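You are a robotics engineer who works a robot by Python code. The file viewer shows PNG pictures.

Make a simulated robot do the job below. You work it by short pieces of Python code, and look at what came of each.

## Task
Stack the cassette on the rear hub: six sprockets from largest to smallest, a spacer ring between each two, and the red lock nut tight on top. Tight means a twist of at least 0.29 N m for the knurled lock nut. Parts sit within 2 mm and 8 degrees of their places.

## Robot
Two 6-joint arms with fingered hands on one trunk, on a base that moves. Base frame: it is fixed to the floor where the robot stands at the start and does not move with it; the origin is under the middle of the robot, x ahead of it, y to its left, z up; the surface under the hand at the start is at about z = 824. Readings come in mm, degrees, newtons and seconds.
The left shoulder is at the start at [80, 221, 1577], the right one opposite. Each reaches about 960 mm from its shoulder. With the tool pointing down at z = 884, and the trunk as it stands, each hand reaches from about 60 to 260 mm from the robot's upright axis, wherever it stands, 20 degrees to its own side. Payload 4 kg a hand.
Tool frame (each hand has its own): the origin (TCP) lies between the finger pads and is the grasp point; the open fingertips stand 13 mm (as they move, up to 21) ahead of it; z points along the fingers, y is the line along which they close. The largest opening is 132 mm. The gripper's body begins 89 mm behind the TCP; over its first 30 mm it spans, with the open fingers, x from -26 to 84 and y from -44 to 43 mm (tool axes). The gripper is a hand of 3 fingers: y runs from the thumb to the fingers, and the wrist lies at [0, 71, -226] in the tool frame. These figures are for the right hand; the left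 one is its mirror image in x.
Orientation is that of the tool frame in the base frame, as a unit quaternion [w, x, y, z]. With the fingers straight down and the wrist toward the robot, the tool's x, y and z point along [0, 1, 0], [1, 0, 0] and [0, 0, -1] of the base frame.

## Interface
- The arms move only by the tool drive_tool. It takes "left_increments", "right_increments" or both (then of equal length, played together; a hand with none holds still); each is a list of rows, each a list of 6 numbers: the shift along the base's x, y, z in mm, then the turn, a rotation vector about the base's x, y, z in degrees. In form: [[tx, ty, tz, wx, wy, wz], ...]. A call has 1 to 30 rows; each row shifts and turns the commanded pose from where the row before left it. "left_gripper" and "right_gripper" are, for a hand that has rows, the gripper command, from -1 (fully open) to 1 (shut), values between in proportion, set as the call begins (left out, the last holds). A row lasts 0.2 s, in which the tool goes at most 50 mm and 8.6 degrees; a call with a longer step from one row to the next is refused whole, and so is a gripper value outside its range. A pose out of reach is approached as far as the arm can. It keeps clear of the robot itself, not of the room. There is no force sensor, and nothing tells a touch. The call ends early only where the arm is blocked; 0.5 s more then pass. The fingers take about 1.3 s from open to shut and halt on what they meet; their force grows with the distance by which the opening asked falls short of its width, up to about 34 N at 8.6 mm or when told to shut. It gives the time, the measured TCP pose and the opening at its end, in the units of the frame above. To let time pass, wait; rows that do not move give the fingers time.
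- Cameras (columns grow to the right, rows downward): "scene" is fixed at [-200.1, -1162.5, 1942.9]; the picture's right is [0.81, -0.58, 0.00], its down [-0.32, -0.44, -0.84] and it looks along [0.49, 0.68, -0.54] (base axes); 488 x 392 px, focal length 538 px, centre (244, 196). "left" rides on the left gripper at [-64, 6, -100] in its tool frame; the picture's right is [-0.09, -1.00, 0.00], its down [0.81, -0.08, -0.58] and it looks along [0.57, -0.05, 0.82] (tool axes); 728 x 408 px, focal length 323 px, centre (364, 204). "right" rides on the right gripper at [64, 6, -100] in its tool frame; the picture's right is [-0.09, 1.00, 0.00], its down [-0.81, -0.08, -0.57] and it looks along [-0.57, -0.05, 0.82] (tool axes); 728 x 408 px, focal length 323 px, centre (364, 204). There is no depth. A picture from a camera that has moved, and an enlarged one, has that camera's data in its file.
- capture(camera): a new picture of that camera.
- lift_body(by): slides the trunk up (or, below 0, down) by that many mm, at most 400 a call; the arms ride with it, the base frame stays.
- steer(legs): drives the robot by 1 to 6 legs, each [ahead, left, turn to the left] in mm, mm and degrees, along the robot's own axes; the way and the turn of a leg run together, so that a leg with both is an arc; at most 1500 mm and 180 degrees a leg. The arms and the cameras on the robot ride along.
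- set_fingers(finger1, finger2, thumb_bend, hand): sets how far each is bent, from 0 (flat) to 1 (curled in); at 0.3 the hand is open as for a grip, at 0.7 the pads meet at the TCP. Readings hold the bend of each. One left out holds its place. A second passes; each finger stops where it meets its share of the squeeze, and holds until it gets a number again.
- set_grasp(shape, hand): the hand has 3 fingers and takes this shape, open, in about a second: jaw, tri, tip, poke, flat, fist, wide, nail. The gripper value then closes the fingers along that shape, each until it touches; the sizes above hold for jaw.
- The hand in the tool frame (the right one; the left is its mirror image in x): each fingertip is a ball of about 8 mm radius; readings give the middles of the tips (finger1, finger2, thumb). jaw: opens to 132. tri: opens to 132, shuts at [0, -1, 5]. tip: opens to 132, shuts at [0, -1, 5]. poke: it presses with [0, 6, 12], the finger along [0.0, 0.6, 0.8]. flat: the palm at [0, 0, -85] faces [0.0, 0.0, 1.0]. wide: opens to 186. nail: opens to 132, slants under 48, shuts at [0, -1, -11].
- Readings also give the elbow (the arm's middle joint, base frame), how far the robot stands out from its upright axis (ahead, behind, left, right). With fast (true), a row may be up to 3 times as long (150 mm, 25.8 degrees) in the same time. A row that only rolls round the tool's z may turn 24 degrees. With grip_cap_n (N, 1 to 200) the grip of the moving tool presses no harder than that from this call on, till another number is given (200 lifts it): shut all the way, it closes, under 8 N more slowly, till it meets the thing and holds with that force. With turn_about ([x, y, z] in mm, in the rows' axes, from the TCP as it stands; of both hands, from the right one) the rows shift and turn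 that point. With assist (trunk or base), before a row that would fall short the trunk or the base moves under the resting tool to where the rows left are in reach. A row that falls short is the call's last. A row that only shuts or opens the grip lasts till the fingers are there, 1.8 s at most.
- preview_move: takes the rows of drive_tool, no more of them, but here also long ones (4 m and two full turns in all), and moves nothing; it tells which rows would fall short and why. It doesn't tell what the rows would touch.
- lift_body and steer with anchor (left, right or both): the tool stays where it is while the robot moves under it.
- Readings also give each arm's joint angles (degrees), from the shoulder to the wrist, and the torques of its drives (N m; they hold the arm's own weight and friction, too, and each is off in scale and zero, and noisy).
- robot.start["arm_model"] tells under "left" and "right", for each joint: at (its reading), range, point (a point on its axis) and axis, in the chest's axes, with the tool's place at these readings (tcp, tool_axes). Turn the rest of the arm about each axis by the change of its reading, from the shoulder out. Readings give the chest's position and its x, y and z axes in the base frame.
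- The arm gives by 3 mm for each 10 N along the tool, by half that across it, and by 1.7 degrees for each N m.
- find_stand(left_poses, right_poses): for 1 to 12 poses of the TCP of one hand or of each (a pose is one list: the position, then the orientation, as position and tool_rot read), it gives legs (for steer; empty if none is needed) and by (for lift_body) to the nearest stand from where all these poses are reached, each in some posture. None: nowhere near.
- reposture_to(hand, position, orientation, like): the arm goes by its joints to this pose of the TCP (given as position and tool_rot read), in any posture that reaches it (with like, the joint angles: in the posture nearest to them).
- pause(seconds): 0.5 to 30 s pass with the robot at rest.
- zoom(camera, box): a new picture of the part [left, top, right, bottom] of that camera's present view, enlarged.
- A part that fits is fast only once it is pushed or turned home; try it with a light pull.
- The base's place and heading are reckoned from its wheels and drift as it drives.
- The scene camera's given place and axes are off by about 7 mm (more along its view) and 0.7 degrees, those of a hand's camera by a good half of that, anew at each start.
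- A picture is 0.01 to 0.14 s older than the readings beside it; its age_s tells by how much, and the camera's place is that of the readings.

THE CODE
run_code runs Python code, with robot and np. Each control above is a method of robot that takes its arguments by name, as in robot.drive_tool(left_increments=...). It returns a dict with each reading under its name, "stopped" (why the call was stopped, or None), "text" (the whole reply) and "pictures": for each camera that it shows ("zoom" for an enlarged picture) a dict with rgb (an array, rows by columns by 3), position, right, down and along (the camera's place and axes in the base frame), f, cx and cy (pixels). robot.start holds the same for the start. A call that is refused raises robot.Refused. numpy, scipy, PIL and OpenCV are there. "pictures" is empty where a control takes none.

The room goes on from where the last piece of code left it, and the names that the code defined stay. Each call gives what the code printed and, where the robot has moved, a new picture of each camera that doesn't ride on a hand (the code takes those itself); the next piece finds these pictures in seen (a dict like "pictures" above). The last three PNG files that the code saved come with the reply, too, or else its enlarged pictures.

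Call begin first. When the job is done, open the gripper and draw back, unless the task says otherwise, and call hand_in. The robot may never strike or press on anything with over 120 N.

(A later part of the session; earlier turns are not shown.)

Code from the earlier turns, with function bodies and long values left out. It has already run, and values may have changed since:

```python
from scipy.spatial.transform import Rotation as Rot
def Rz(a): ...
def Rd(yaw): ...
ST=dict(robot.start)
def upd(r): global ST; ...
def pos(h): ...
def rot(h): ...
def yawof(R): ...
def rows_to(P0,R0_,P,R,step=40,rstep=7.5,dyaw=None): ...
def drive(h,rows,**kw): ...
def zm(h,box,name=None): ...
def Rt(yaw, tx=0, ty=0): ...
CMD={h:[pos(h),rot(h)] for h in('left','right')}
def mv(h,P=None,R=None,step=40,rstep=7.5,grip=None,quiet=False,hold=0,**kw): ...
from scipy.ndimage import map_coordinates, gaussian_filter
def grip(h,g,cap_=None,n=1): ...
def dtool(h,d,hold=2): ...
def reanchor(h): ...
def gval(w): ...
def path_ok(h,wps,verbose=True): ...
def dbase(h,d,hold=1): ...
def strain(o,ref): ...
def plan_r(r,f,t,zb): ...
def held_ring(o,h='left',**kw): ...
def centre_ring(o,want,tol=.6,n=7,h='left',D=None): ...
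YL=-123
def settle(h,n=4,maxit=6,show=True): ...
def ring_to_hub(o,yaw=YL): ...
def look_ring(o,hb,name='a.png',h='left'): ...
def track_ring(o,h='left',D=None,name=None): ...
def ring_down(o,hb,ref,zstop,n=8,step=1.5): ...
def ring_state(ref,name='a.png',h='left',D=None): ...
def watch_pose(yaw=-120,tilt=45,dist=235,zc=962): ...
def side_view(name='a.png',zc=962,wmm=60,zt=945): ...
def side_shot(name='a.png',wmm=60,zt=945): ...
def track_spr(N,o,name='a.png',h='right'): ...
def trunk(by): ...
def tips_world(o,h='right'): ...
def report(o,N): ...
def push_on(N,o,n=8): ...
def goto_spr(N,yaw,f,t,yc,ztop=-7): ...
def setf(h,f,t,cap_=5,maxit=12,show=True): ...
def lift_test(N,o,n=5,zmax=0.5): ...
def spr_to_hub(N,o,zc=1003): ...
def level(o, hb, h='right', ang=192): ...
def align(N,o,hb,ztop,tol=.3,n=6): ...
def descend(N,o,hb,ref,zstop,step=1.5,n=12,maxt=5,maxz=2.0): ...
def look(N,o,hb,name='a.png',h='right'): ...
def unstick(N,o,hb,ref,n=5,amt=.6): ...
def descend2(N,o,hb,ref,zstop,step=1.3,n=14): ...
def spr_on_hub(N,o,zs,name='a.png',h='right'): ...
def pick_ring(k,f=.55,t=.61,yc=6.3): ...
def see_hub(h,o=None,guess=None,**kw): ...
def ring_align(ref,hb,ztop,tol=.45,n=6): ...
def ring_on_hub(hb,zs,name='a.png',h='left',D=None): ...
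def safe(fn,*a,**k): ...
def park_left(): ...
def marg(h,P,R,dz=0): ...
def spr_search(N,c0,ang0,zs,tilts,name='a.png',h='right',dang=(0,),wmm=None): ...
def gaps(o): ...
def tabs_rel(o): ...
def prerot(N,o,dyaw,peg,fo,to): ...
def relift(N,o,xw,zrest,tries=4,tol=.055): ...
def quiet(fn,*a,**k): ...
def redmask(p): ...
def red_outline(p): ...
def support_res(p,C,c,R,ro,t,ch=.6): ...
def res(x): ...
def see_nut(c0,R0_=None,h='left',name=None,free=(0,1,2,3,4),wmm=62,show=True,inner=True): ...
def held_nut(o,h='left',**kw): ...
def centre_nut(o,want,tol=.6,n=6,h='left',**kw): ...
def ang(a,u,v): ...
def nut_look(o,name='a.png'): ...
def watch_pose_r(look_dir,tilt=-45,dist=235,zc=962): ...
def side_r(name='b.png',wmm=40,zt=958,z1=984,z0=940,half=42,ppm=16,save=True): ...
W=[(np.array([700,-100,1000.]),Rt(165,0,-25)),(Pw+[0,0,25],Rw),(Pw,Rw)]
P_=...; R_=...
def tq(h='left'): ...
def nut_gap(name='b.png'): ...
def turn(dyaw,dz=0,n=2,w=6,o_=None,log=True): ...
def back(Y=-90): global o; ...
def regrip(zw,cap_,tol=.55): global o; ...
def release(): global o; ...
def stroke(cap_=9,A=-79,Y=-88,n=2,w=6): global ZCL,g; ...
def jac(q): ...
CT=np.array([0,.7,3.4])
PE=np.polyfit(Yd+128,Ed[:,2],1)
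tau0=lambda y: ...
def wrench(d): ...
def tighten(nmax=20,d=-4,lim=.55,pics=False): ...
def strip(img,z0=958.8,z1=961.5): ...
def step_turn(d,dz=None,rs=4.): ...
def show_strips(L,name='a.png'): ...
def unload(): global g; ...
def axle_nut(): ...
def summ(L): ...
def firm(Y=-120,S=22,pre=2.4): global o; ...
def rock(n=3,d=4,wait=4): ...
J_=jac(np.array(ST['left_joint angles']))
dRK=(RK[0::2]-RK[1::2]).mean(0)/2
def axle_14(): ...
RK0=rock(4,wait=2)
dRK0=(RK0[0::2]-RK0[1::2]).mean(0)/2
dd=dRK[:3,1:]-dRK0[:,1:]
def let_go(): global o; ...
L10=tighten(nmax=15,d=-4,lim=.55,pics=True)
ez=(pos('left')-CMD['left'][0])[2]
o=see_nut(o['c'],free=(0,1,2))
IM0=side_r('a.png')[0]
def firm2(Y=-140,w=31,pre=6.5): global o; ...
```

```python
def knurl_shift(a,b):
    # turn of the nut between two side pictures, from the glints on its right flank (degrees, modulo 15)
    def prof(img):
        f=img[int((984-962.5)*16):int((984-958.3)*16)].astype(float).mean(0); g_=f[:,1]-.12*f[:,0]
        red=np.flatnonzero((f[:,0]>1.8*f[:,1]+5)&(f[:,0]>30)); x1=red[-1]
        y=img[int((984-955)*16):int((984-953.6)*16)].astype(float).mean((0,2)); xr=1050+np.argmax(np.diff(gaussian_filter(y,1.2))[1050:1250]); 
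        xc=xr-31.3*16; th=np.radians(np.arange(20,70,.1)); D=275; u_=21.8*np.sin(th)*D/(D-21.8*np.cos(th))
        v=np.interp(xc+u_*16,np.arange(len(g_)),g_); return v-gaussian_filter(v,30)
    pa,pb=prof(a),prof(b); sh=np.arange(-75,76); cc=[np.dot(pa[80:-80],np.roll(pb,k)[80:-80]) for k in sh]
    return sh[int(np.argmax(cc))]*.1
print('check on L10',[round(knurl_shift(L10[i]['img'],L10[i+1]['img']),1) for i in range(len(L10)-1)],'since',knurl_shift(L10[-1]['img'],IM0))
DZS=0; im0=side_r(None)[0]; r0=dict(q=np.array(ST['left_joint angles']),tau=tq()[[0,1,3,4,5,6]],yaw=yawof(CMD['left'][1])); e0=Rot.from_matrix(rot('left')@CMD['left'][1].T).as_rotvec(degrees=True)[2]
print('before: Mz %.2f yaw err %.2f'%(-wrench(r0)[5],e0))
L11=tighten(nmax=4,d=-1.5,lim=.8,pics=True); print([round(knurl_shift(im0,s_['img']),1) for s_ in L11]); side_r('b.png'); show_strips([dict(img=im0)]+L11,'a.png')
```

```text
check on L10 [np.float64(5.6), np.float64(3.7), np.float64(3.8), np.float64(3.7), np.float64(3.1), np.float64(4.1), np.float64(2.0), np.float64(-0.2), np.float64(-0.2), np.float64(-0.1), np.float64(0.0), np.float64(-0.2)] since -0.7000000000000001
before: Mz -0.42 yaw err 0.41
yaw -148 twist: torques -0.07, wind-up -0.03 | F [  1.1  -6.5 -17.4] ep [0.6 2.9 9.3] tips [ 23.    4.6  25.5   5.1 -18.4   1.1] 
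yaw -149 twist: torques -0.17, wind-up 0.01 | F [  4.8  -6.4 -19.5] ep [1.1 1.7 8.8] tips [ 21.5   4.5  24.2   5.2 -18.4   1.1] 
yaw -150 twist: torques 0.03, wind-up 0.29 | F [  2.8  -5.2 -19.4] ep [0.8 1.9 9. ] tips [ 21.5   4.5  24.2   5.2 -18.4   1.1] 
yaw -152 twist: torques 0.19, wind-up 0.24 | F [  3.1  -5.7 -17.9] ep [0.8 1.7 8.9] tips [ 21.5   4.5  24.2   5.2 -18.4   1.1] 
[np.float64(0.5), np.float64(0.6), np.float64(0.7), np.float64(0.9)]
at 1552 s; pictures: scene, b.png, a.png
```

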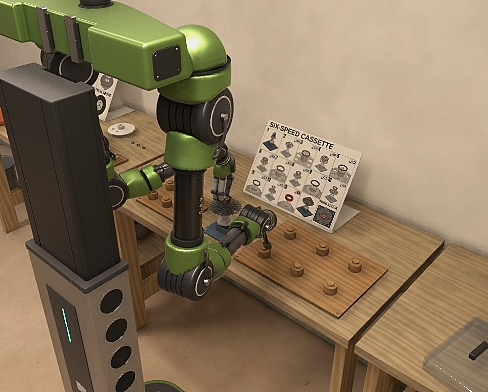

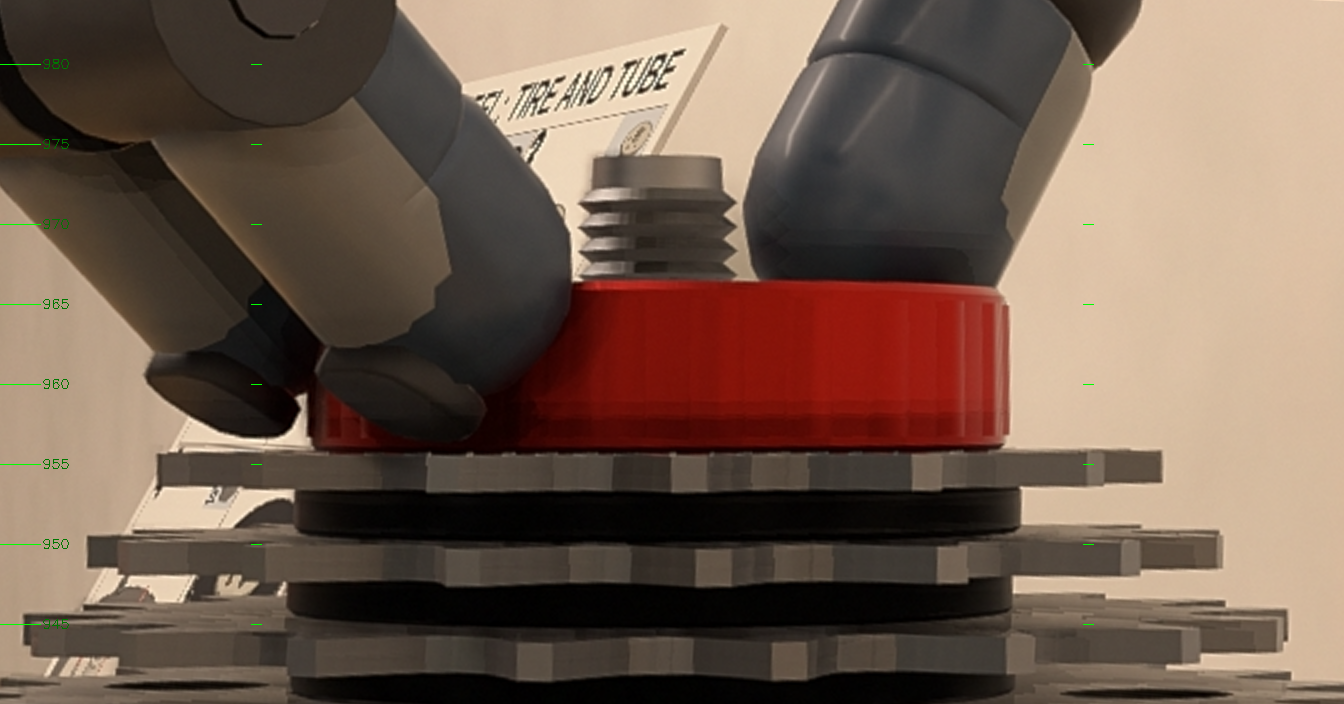

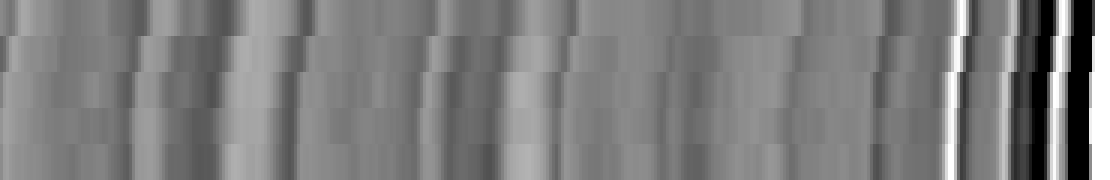

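```python
L12=tighten(nmax=5,d=-2,lim=.55,pics=True); print([float(round(knurl_shift(im0,s_['img']),1)) for s_ in L12]); side_r('b.png'); show_strips([dict(img=im0)]+L11+L12,'a.png')
o2=see_nut(o['c'],free=(0,1,2),name='c.png'); print(ST['left_fingertips'])
```

```text
yaw -154 twist: torques 0.21, wind-up 0.23 | F [  3.7  -6.1 -18.6] ep [0.7 2.2 9. ] tips [ 21.5   4.5  24.2   5.2 -18.4   1.1] 
yaw -156 twist: torques 0.23, wind-up 0.29 | F [  2.8  -7.2 -18.7] ep [0.7 2.3 9. ] tips [ 21.5   4.5  24.2   5.2 -18.4   1.1] 
yaw -158 twist: torques 0.08, wind-up 0.25 | F [  3.7  -8.2 -18.6] ep [1.9 3.7 8.8] tips [ 21.5   4.5  25.1   4.9 -18.4   1.1] 
yaw -160 twist: torques 0.09, wind-up 0.30 | F [  1.   -9.2 -18.7] ep [1.7 4.  9. ] tips [ 21.5   4.5  25.1   4.9 -18.4   1.1] 
yaw -162 twist: torques 0.32, wind-up 0.17 | F [  0.6  -6.8 -18. ] ep [2.2 3.9 9.3] tips [ 21.5   4.5  25.1   4.9 -18.4   1.1] 
[1.1, 1.7, 1.5, 1.6, 1.5]
nut c [660.49 121.57 966.22] tilt [0. 0.] {'n': 108, 'inl': 0.76, 'med': 0.064} | in tool [3.07 1.78 4.24] n [-0.01 -0.02 -1.  ] open 32.2
[[-12.2, 21.5, 4.5], [11.5, 25.1, 4.9], [0.6, -18.4, 1.1]]
at 1555 s; pictures: scene, b.png, a.png, c.png
```

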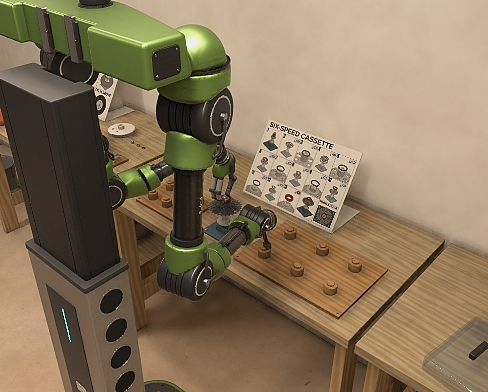

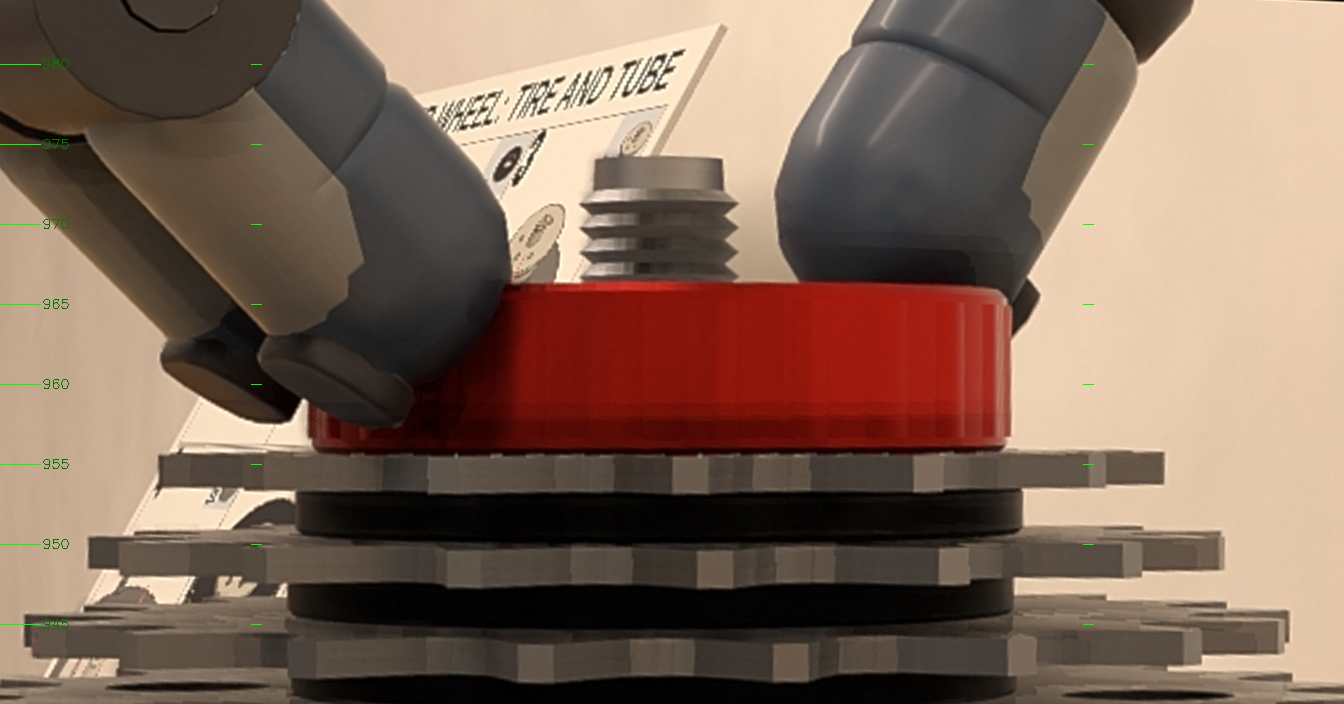

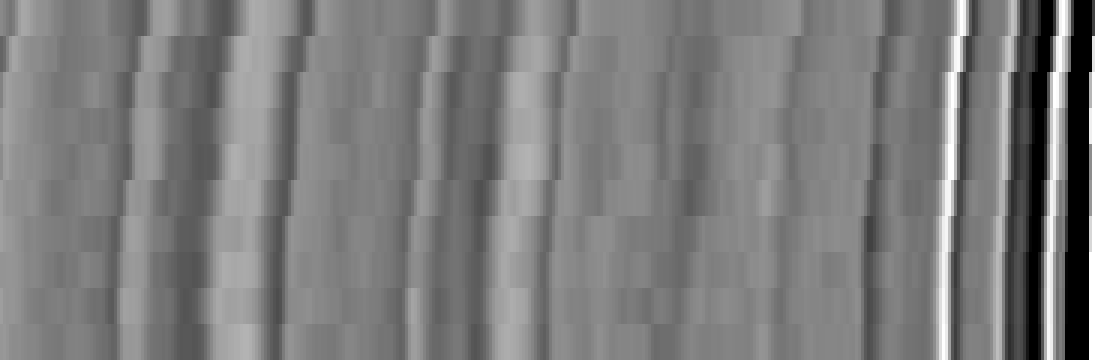

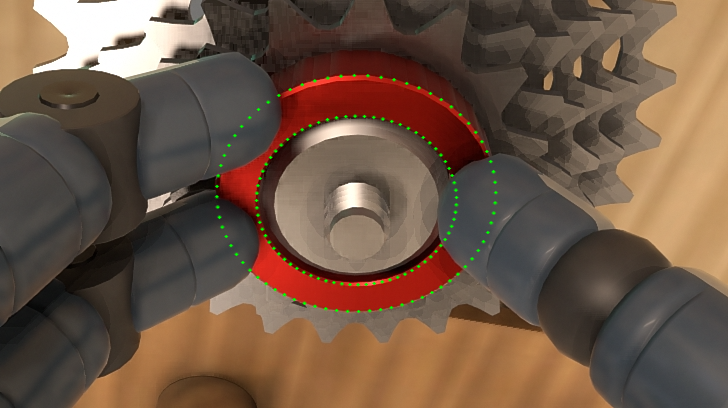

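```python
def rd(): return np.r_[tq()[[0,1,3,4,5,6]],Rot.from_matrix(rot('left')@CMD['left'][1].T).as_rotvec(degrees=True)[2]]
def relax_curve(d,ts=(0,1,1,5,5,10,10,1,1,1)):
    if d:
        P,R=CMD['left']; c_=P+R@CT; R2=Rz(d)@R; P2=c_-R2@CT
        drive('left',rows_to(P,R,P2,R2,40,4)); CMD['left']=[P2,R2]
    t0=ST['t']; rec=[]
    for n in ts:
        if n: drive('left',[[0.]*6]*n)
        rec.append(np.r_[ST['t']-t0,rd()])
    return np.array(rec)
RC=[relax_curve(-2.5) for i in range(2)]
J_=jac(np.array(ST['left_joint angles'])); jz=J_[3:,5]
for rc in RC:
    ref_=rc[-4:].mean(0); print('t',rc[:,0].round(1)); print(' twist (wrist joints)',(-(rc[:,4:7]-ref_[4:7])@jz/(jz@jz)).round(2)); print(' twist (wind-up)',((rc[:,7]-ref_[7])/1.7).round(2),'final yaw err %.2f'%ref_[7], 'j7',rc[:,6])
print(ST['left_fingertips'],'knurl',knurl_shift(im0,side_r('b.png')[0]))
```

```text
t [0.  0.2 0.5 1.6 2.7 4.8 6.9 7.2 7.5 7.8]
 twist (wrist joints) [ 0.01  0.1  -0.05  0.02  0.02  0.03  0.   -0.02 -0.01  0.03]
 twist (wind-up) [0.04 0.   0.   0.   0.   0.   0.   0.   0.   0.  ] final yaw err 1.01 j7 [0.85 0.76 0.85 0.79 0.78 0.79 0.81 0.82 0.79 0.79]
t [0.  0.2 0.5 1.6 2.7 4.8 6.9 7.2 7.5 7.8]
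 twist (wrist joints) [ 0.1   0.04  0.05  0.04 -0.02 -0.01  0.06 -0.   -0.03 -0.03]
 twist (wind-up) [0. 0. 0. 0. 0. 0. 0. 0. 0. 0.] final yaw err 1.22 j7 [0.77 0.82 0.8  0.81 0.84 0.82 0.78 0.84 0.85 0.85]
[[-12.2, 20.8, 3.5], [12.8, 24.2, 5.1], [0.6, -18.4, 1.1]] knurl 1.7000000000000002
at 1573 s; pictures: scene, b.png
```

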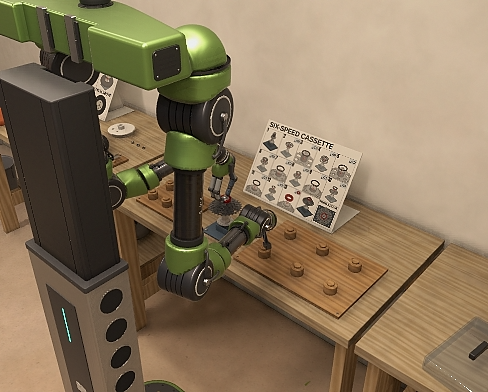

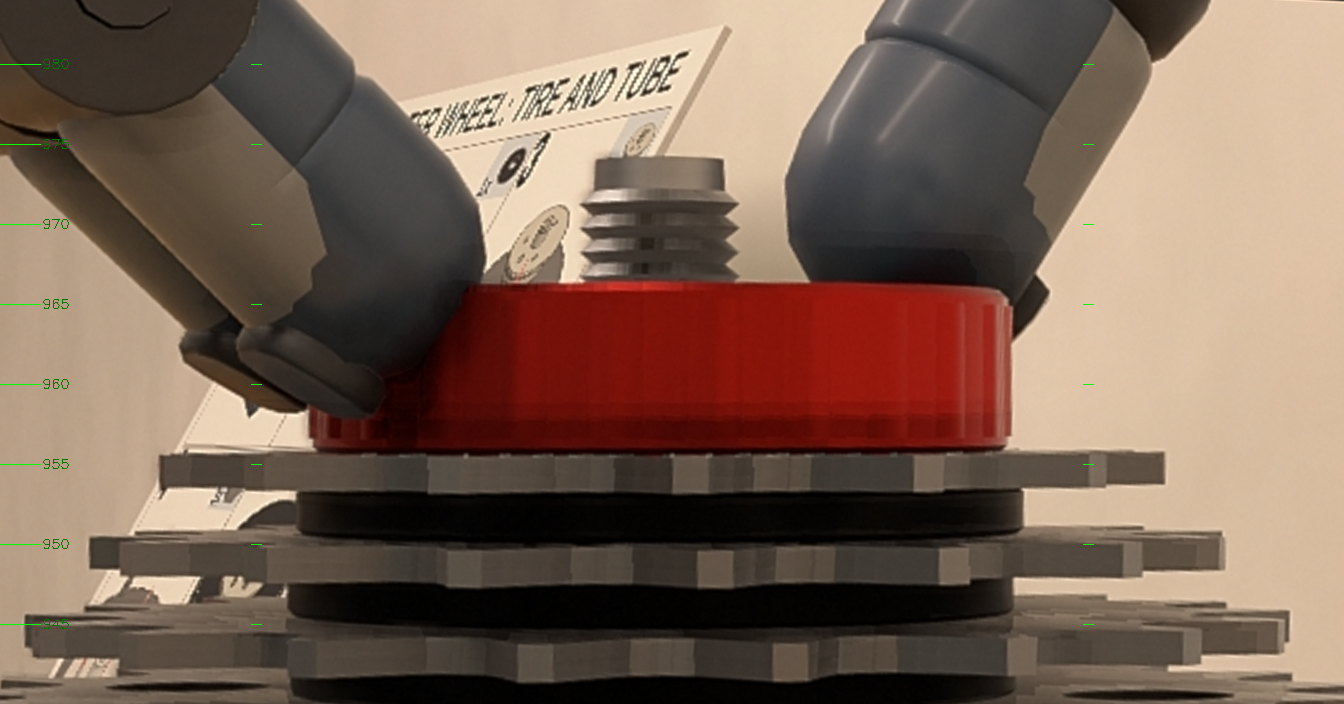

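```python
def let_go2():
    global o
    ez=(pos('left')-CMD['left'][0])[2]; dbase('left',[0,0,max(0,ez-3)],hold=1); grip('left',gval(52),200,n=3); dbase('left',[0,0,3],hold=2)
    o=see_nut(o['c'],free=(0,1,2),show=False)
    if o['ct'][2]<4.2: dtool('left',[0,0,o['ct'][2]-4.6]); o=see_nut(o['c'],free=(0,1,2),show=False)
let_go2(); axle_14(); im1=side_r('a.png')[0]; print('knurl after release',knurl_shift(im0,im1))
back(-142)
for k in range(6):
    e=o['ct']-[0,1.5,4.0]
    if np.abs(e[:2]).max()<.55 and -.5<e[2]<.6: break
    dtool('left',e*.8); o=see_nut(o['c'],free=(0,1,2),show=False)
z0=(pos('left')-CMD['left'][0])[2]; grip('left',1,22,n=1); drive('left',[[0.]*6]*3)
def now(): 
    d=dict(q=np.array(ST['left_joint angles']),tau=tq()[[0,1,3,4,5,6]],yaw=yawof(CMD['left'][1])); return wrench(d)
print(ST['left_fingertips'],'dz %.1f'%((pos('left')-CMD['left'][0])[2]-z0),now().round(2))
for k in range(4):
    if now()[2]<-25: break
    dbase('left',[0,0,-2.5],hold=1); print(ST['left_fingertips'],'dz %.1f'%((pos('left')-CMD['left'][0])[2]-z0),now().round(2))
o2=see_nut(o['c'],free=(0,1,2),name='c.png'); side_r('b.png');
```

```text
axle top to 14T top 18.49 mm, to nut top 7.77
knurl after release 1.6
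[[-12.3, 23.7, 5.4], [12.6, 23.5, 4.7], [0.2, -18.1, 2.0]] dz 5.0 [ 5.28 -0.88 -8.57  0.58  0.36  0.25]
[[-12.3, 23.7, 5.4], [12.6, 23.5, 4.7], [0.2, -18.1, 2.0]] dz 7.4 [  7.55  -2.12 -14.34   0.77   0.74   0.45]
[[-12.3, 23.7, 5.4], [12.6, 23.5, 4.7], [0.2, -18.1, 2.0]] dz 9.9 [  4.84  -4.34 -19.02   0.95   0.11   0.5 ]
[[-11.6, 23.3, 4.1], [12.6, 23.5, 4.7], [0.2, -18.1, 2.0]] dz 12.3 [  5.92  -0.54 -24.55   0.34   0.44   0.2 ]
[[-11.6, 23.3, 4.1], [12.6, 23.5, 4.7], [0.2, -18.1, 2.0]] dz 14.7 [  7.94  -4.21 -29.31   1.06   0.46   0.51]
nut c [662.4  120.56 966.57] tilt [0. 0.] {'n': 109, 'inl': 0.72, 'med': 0.077} | in tool [-0.32  1.06  7.21] n [ 0.01 -0.01 -1.  ] open 30.7
at 1583 s; pictures: scene, a.png, c.png, b.png
```

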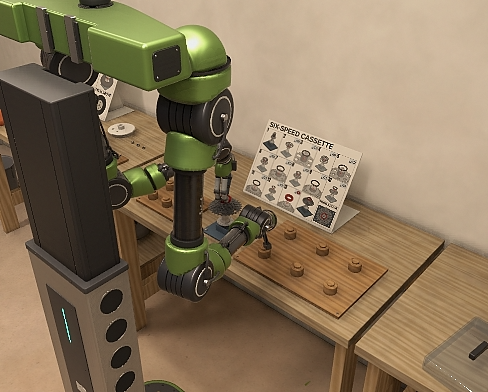

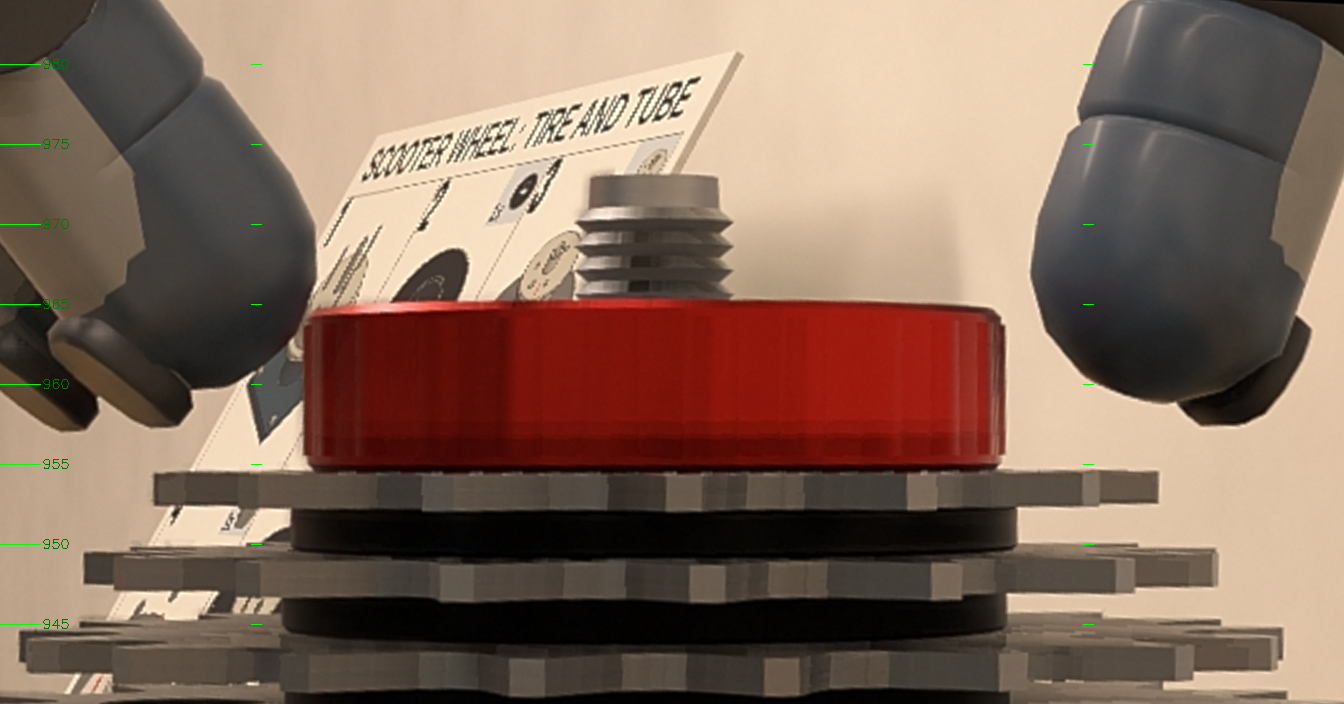

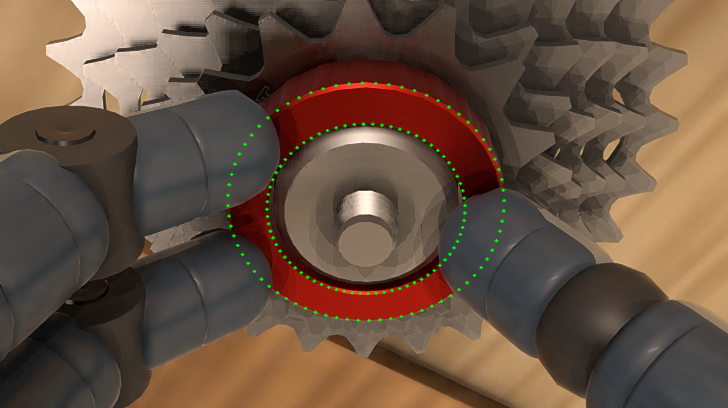

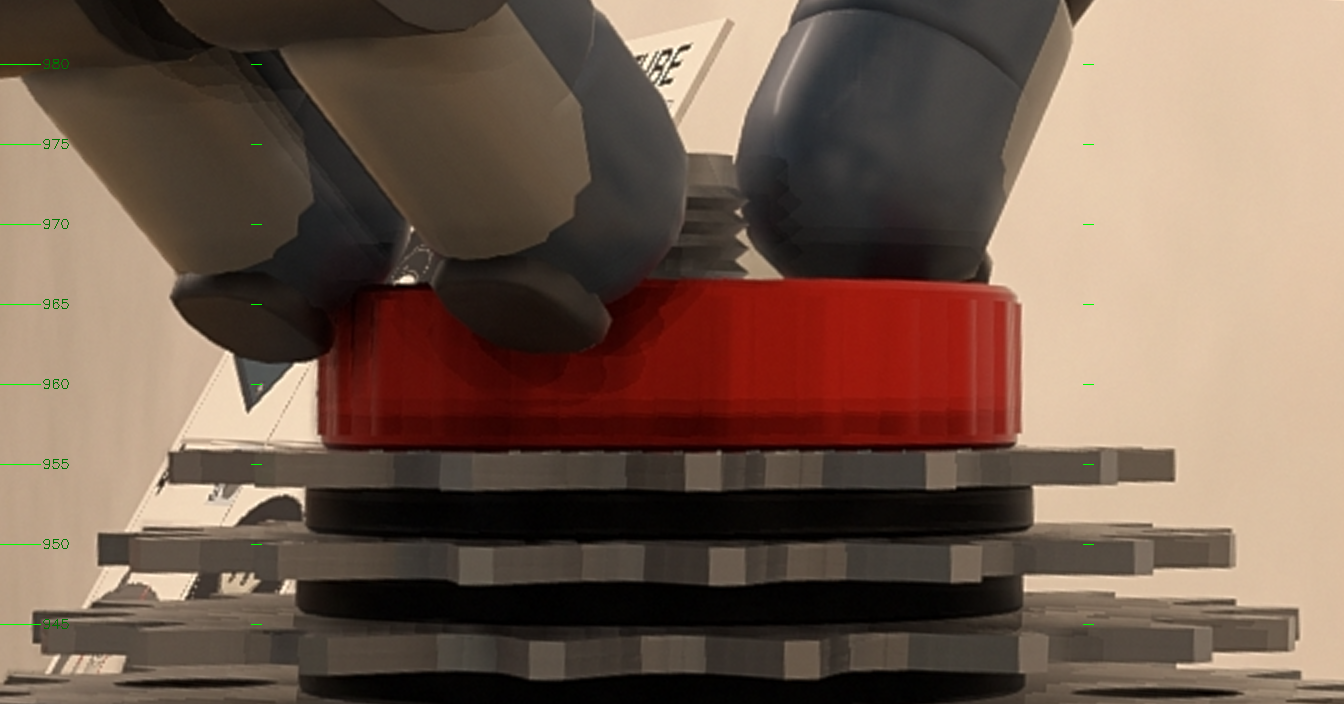

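```python
B=[]
for i in range(5):
    drive('left',[[0.]*6]); B.append(np.r_[now(),rd()[-1]-np.polyval(PE,yawof(CMD['left'][1])+128)])
B=np.array(B).mean(0); print('before',B.round(2)); im2=side_r(None)[0]; CT=np.array([o2['ct'][0],o2['ct'][1],7.])
L13=[]
for i in range(8):
    s_=step_turn(-2,0); w_=wrench(s_); s_['img']=side_r(None)[0]; L13.append(s_)
    m1=-(w_[5]-B[5]); m2=(s_['er'][2]-np.polyval(PE,s_['yaw']+128)-B[6])/1.7
    print('yaw %.0f twist %.2f %.2f knurl %.1f F'%(s_['yaw'],m1,m2,knurl_shift(im2,s_['img'])),w_[:3].round(1),'ep',s_['ep'].round(1),s_['tips'][:,1:].ravel(),s_['stopped'] or '')
    if (m1+m2)/2>.8 or s_['stopped']: break
drive('left',[[0.]*6]*10); A_=[]
for i in range(5):
    drive('left',[[0.]*6]); A_.append(np.r_[now(),rd()[-1]-np.polyval(PE,yawof(CMD['left'][1])+128)])
A_=np.array(A_).mean(0); print('held: twist %.2f (torques) %.2f (wind-up)'%(-(A_[5]-B[5]),(A_[6]-B[6])/1.7),A_.round(2))
im3=side_r('b.png')[0]; show_strips([dict(img=im2)]+L13+[dict(img=im3)],'a.png'); o2=see_nut(o['c'],free=(0,1,2),name='c.png')
```

```text
before [  8.31  -3.75 -28.6    0.82   0.52   0.43  -0.37]
yaw -144 twist 0.54 0.36 knurl 0.9 F [  8.1  -2.3 -29.8] ep [ 1.1  0.2 14. ] [ 23.3   4.1  23.5   4.7 -18.1   2. ] 
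yaw -146 twist 0.63 0.54 knurl 2.4 F [  8.1  -1.2 -28. ] ep [ 1.1  0.3 14. ] [ 23.3   4.1  23.5   4.7 -18.1   2. ] 
yaw -148 twist 0.90 0.73 knurl 2.9 F [  6.4  -1.4 -27. ] ep [ 1.2  0.1 14.1] [ 23.3   4.1  23.5   4.7 -18.1   2. ] 
held: twist 0.71 (torques) 0.73 (wind-up) [  8.97  -1.77 -27.98   0.64   0.36  -0.28   0.86]
nut c [661.6  121.7  966.37] tilt [0. 0.] {'n': 111, 'inl': 0.74, 'med': 0.073} | in tool [-0.55  1.22  7.21] n [ 0.01 -0.01 -1.  ] open 30.6
at 1590 s; pictures: scene, b.png, a.png, c.png
```

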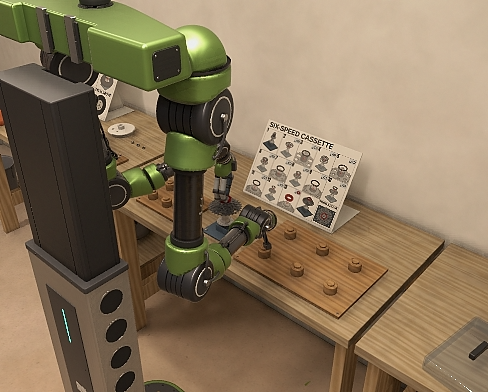

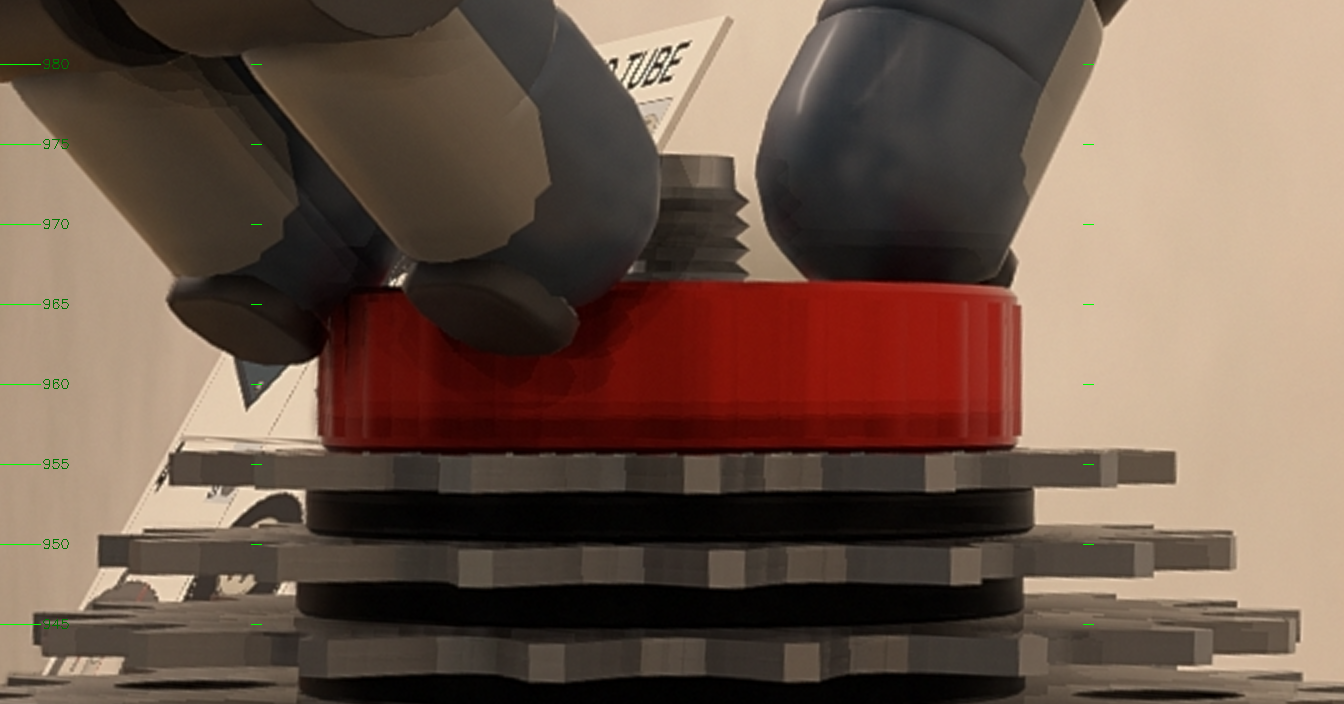

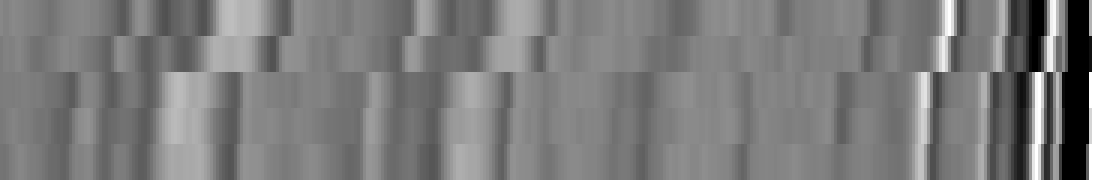

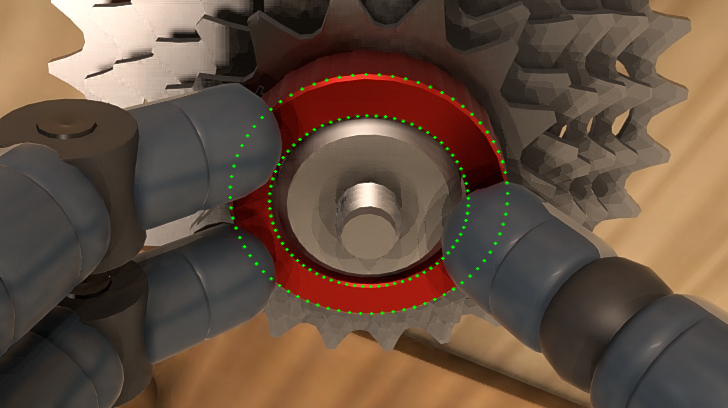

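```python
dbase('left',[0,0,5],hold=0); dbase('left',[0,0,5],hold=1); grip('left',gval(60),200,n=3); dbase('left',[0,0,5],hold=1); dbase('left',[0,0,20],hold=2)
im4=side_r('a.png')[0]; print('knurl vs held',knurl_shift(im3,im4),'vs before',knurl_shift(im2,im4)); axle_14()
o=see_nut(o['c'],name='b.png',wmm=110); hb=see_hub('left',o,rbore=15.0,wmm=56)
side_r('c.png',wmm=66,zt=945,z1=976,z0=912,half=64,ppm=11);
```

```text
knurl vs held -0.2 vs before 2.7
axle top to 14T top 18.58 mm, to nut top 7.81
nut c [660.73 121.93 965.9 ] tilt [0.2 0.4] {'n': 144, 'inl': 0.85, 'med': 0.077} | in tool [ 0.35  1.82 28.86] n [-0.   -0.01 -1.  ] open 60.9
hub fixed-z [661.66 120.6    0.  ] free-z [661.18 121.22   1.36] {'n': 108, 'inl': 0.99, 'med': 0.029} | part->hub [ 0.45 -0.71] (fixed-z [ 0.93 -1.33]) part top z 964.5 ang 360.0 tilt [0.2 0.4]
at 1594 s; pictures: scene, a.png, b.png, c.png
```

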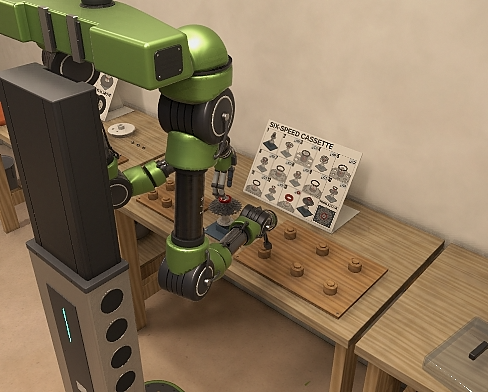

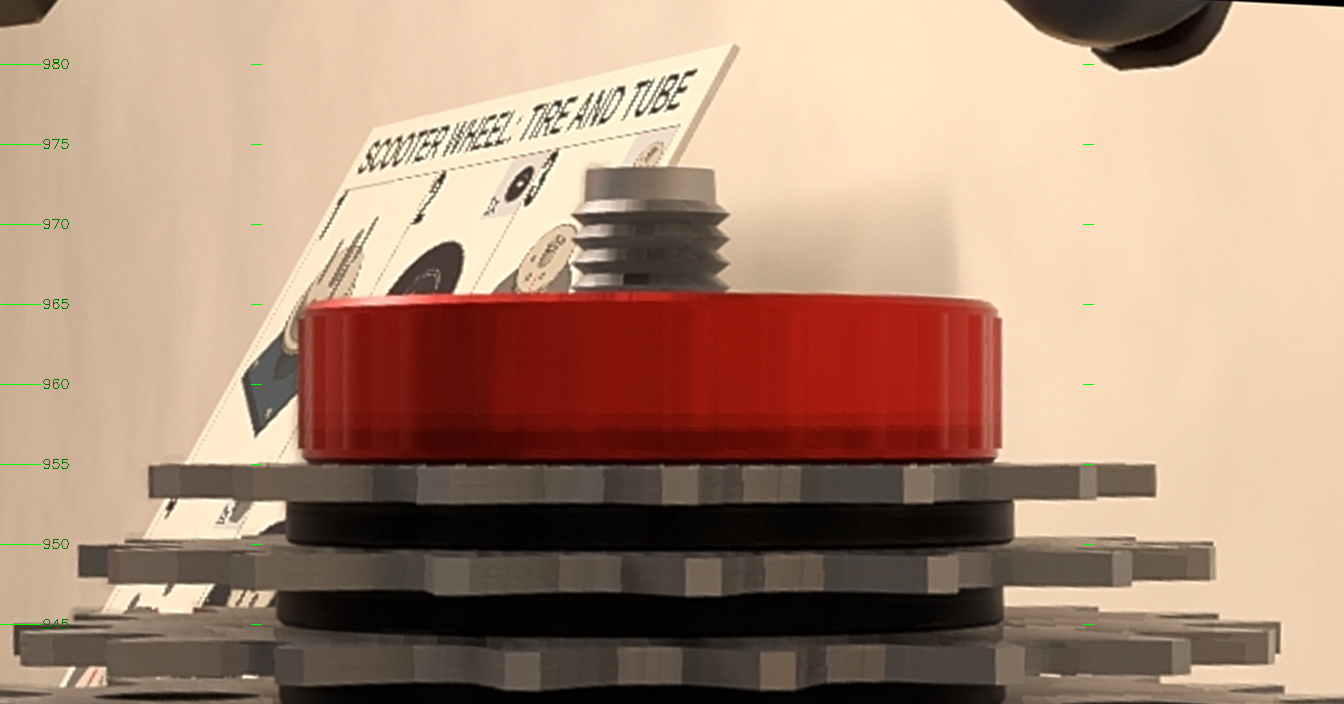

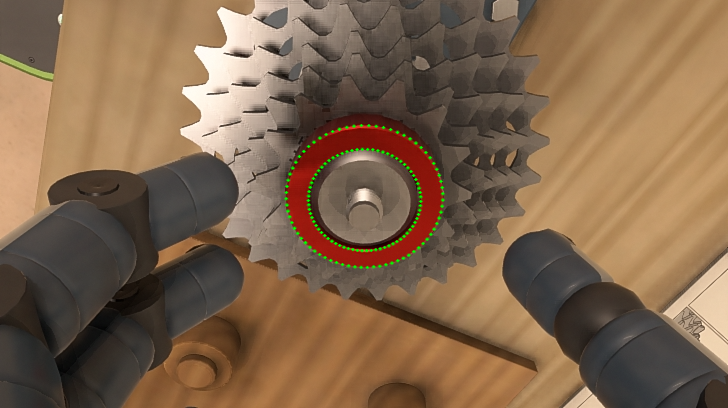

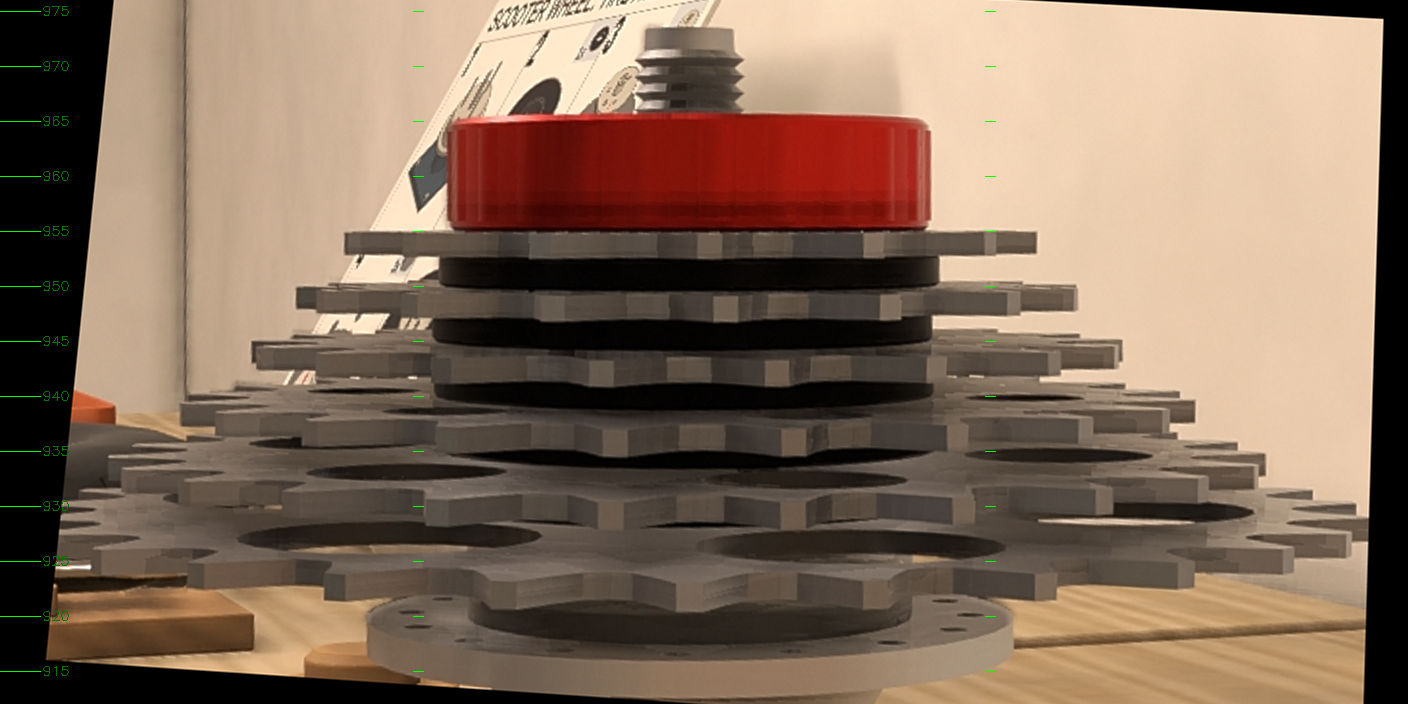

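```python
reanchor('left'); safe(mv,'left',CMD['left'][0]+[0,0,40],quiet=True)
W=[(np.array([575,370,1030.]),Rd(YL))]; assert path_ok('left',W)>3
safe(mv,'left',*W[0],quiet=True); grip('left',-1,200,n=4)
upd(robot.pause(seconds=10))
im5=side_r('a.png')[0]; print('knurl after waiting',knurl_shift(im4,im5)); axle_14()
reanchor('right'); P_,R_=CMD['right']
W=[(P_+[0,-25,60],R_),(np.array([700,-150,1020.]),Rt(165,0,-25)),(np.array([640,-260,1030.]),Rd(150))]
assert path_ok('right',W)>3
for P_,R_ in W: safe(mv,'right',P_,R_,step=30,quiet=True)
upd(robot.set_grasp(shape='jaw',hand='right')); grip('right',-1,200,n=4)
print(ST['left_position'],ST['left_opening'],ST['right_position'],ST['right_opening'])
zm('scene',[110,110,400,330],'b.png');
```

```text
Traceback (most recent call last):
  File "code236", line 2, in <module>
    W=[(np.array([575,370,1030.]),Rd(YL))]; assert path_ok('left',W)>3
                                                   ~~~~~~~^^^^^^^^^^
  File "code50", line 12, in path_ok
    o_=[(m,q) for q,m in aik(h,P+(np.array(P2)-P)*s_,Rot.from_rotvec(w*s_).as_matrix()@R,ch,12) if q[5]<0]
                         ~~~^^^^^^^^^^^^^^^^^^^^^^^^^^^^^^^^^^^^^^^^^^^^^^^^^^^^^^^^^^^^^^^^^^^
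  File "code4", line 9, in aik
    m=AM[hand]; H=Rz(heading); Pc=H.T@(np.array(P,float)-chest); Rc=H.T@R
      ~~^^^^^^
KeyError: 'left'
at 1595 s; pictures: scene
```

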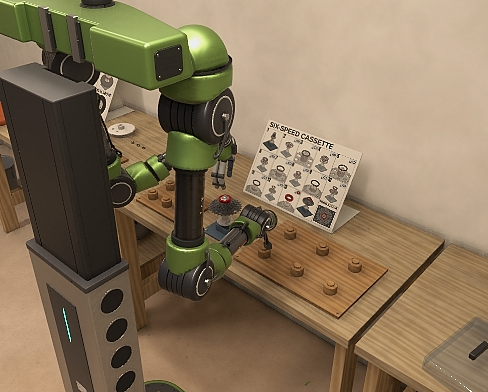

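```python
AM=robot.start['arm_model']
W=[(np.array([575,370,1030.]),Rd(YL))]; assert path_ok('left',W)>3
safe(mv,'left',*W[0],quiet=True); grip('left',-1,200,n=4)
upd(robot.pause(seconds=10))
im5=side_r('a.png')[0]; print('knurl after waiting',knurl_shift(im4,im5)); axle_14()
reanchor('right'); P_,R_=CMD['right']
W=[(P_+[0,-25,60],R_),(np.array([700,-150,1020.]),Rt(165,0,-25)),(np.array([640,-260,1030.]),Rd(150))]
assert path_ok('right',W)>3
for P_,R_ in W: safe(mv,'right',P_,R_,step=30,quiet=True)
upd(robot.set_grasp(shape='jaw',hand='right')); grip('right',-1,200,n=4)
print(ST['left_position'],ST['left_opening'],ST['right_position'],ST['right_opening'])
zm('scene',[110,110,400,330],'b.png');
```

```text
worst margin 16.7 [  18.    1.    0.  114.  -17.  -79. -155.]
knurl after waiting -0.2
axle top to 14T top 18.58 mm, to nut top 7.75
worst margin 29.3 [  -4.  -12.    0.  127.  -28.  -86. -139.]
[574.6, 372.2, 1029.5] 131.4 [640.9, -260.5, 1032.6] 131.6
at 1615 s; pictures: scene, a.png, b.png
```

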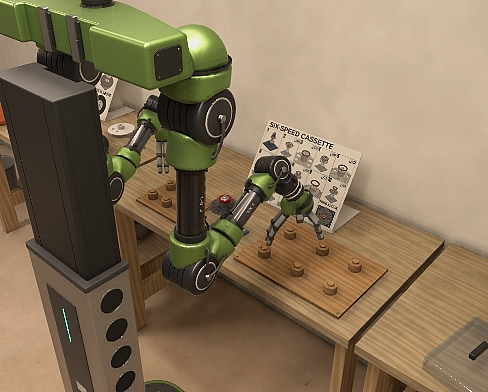

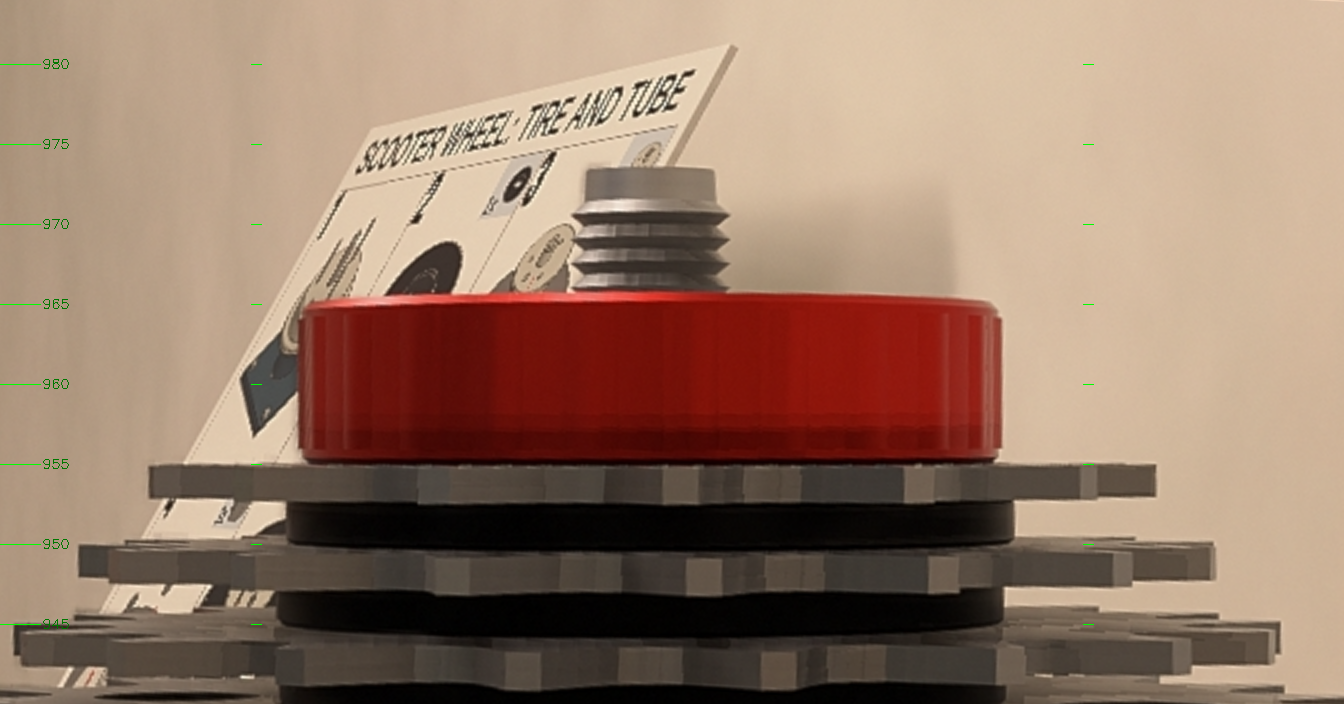

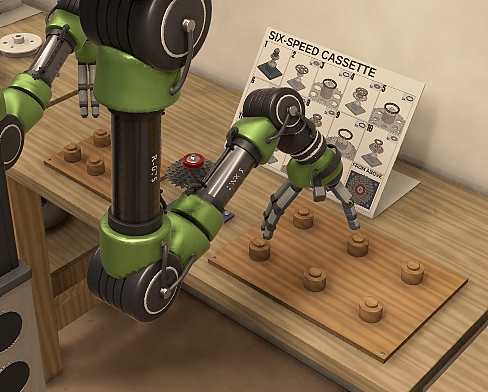

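Request:
hand_in()

```text
Handed in.
```

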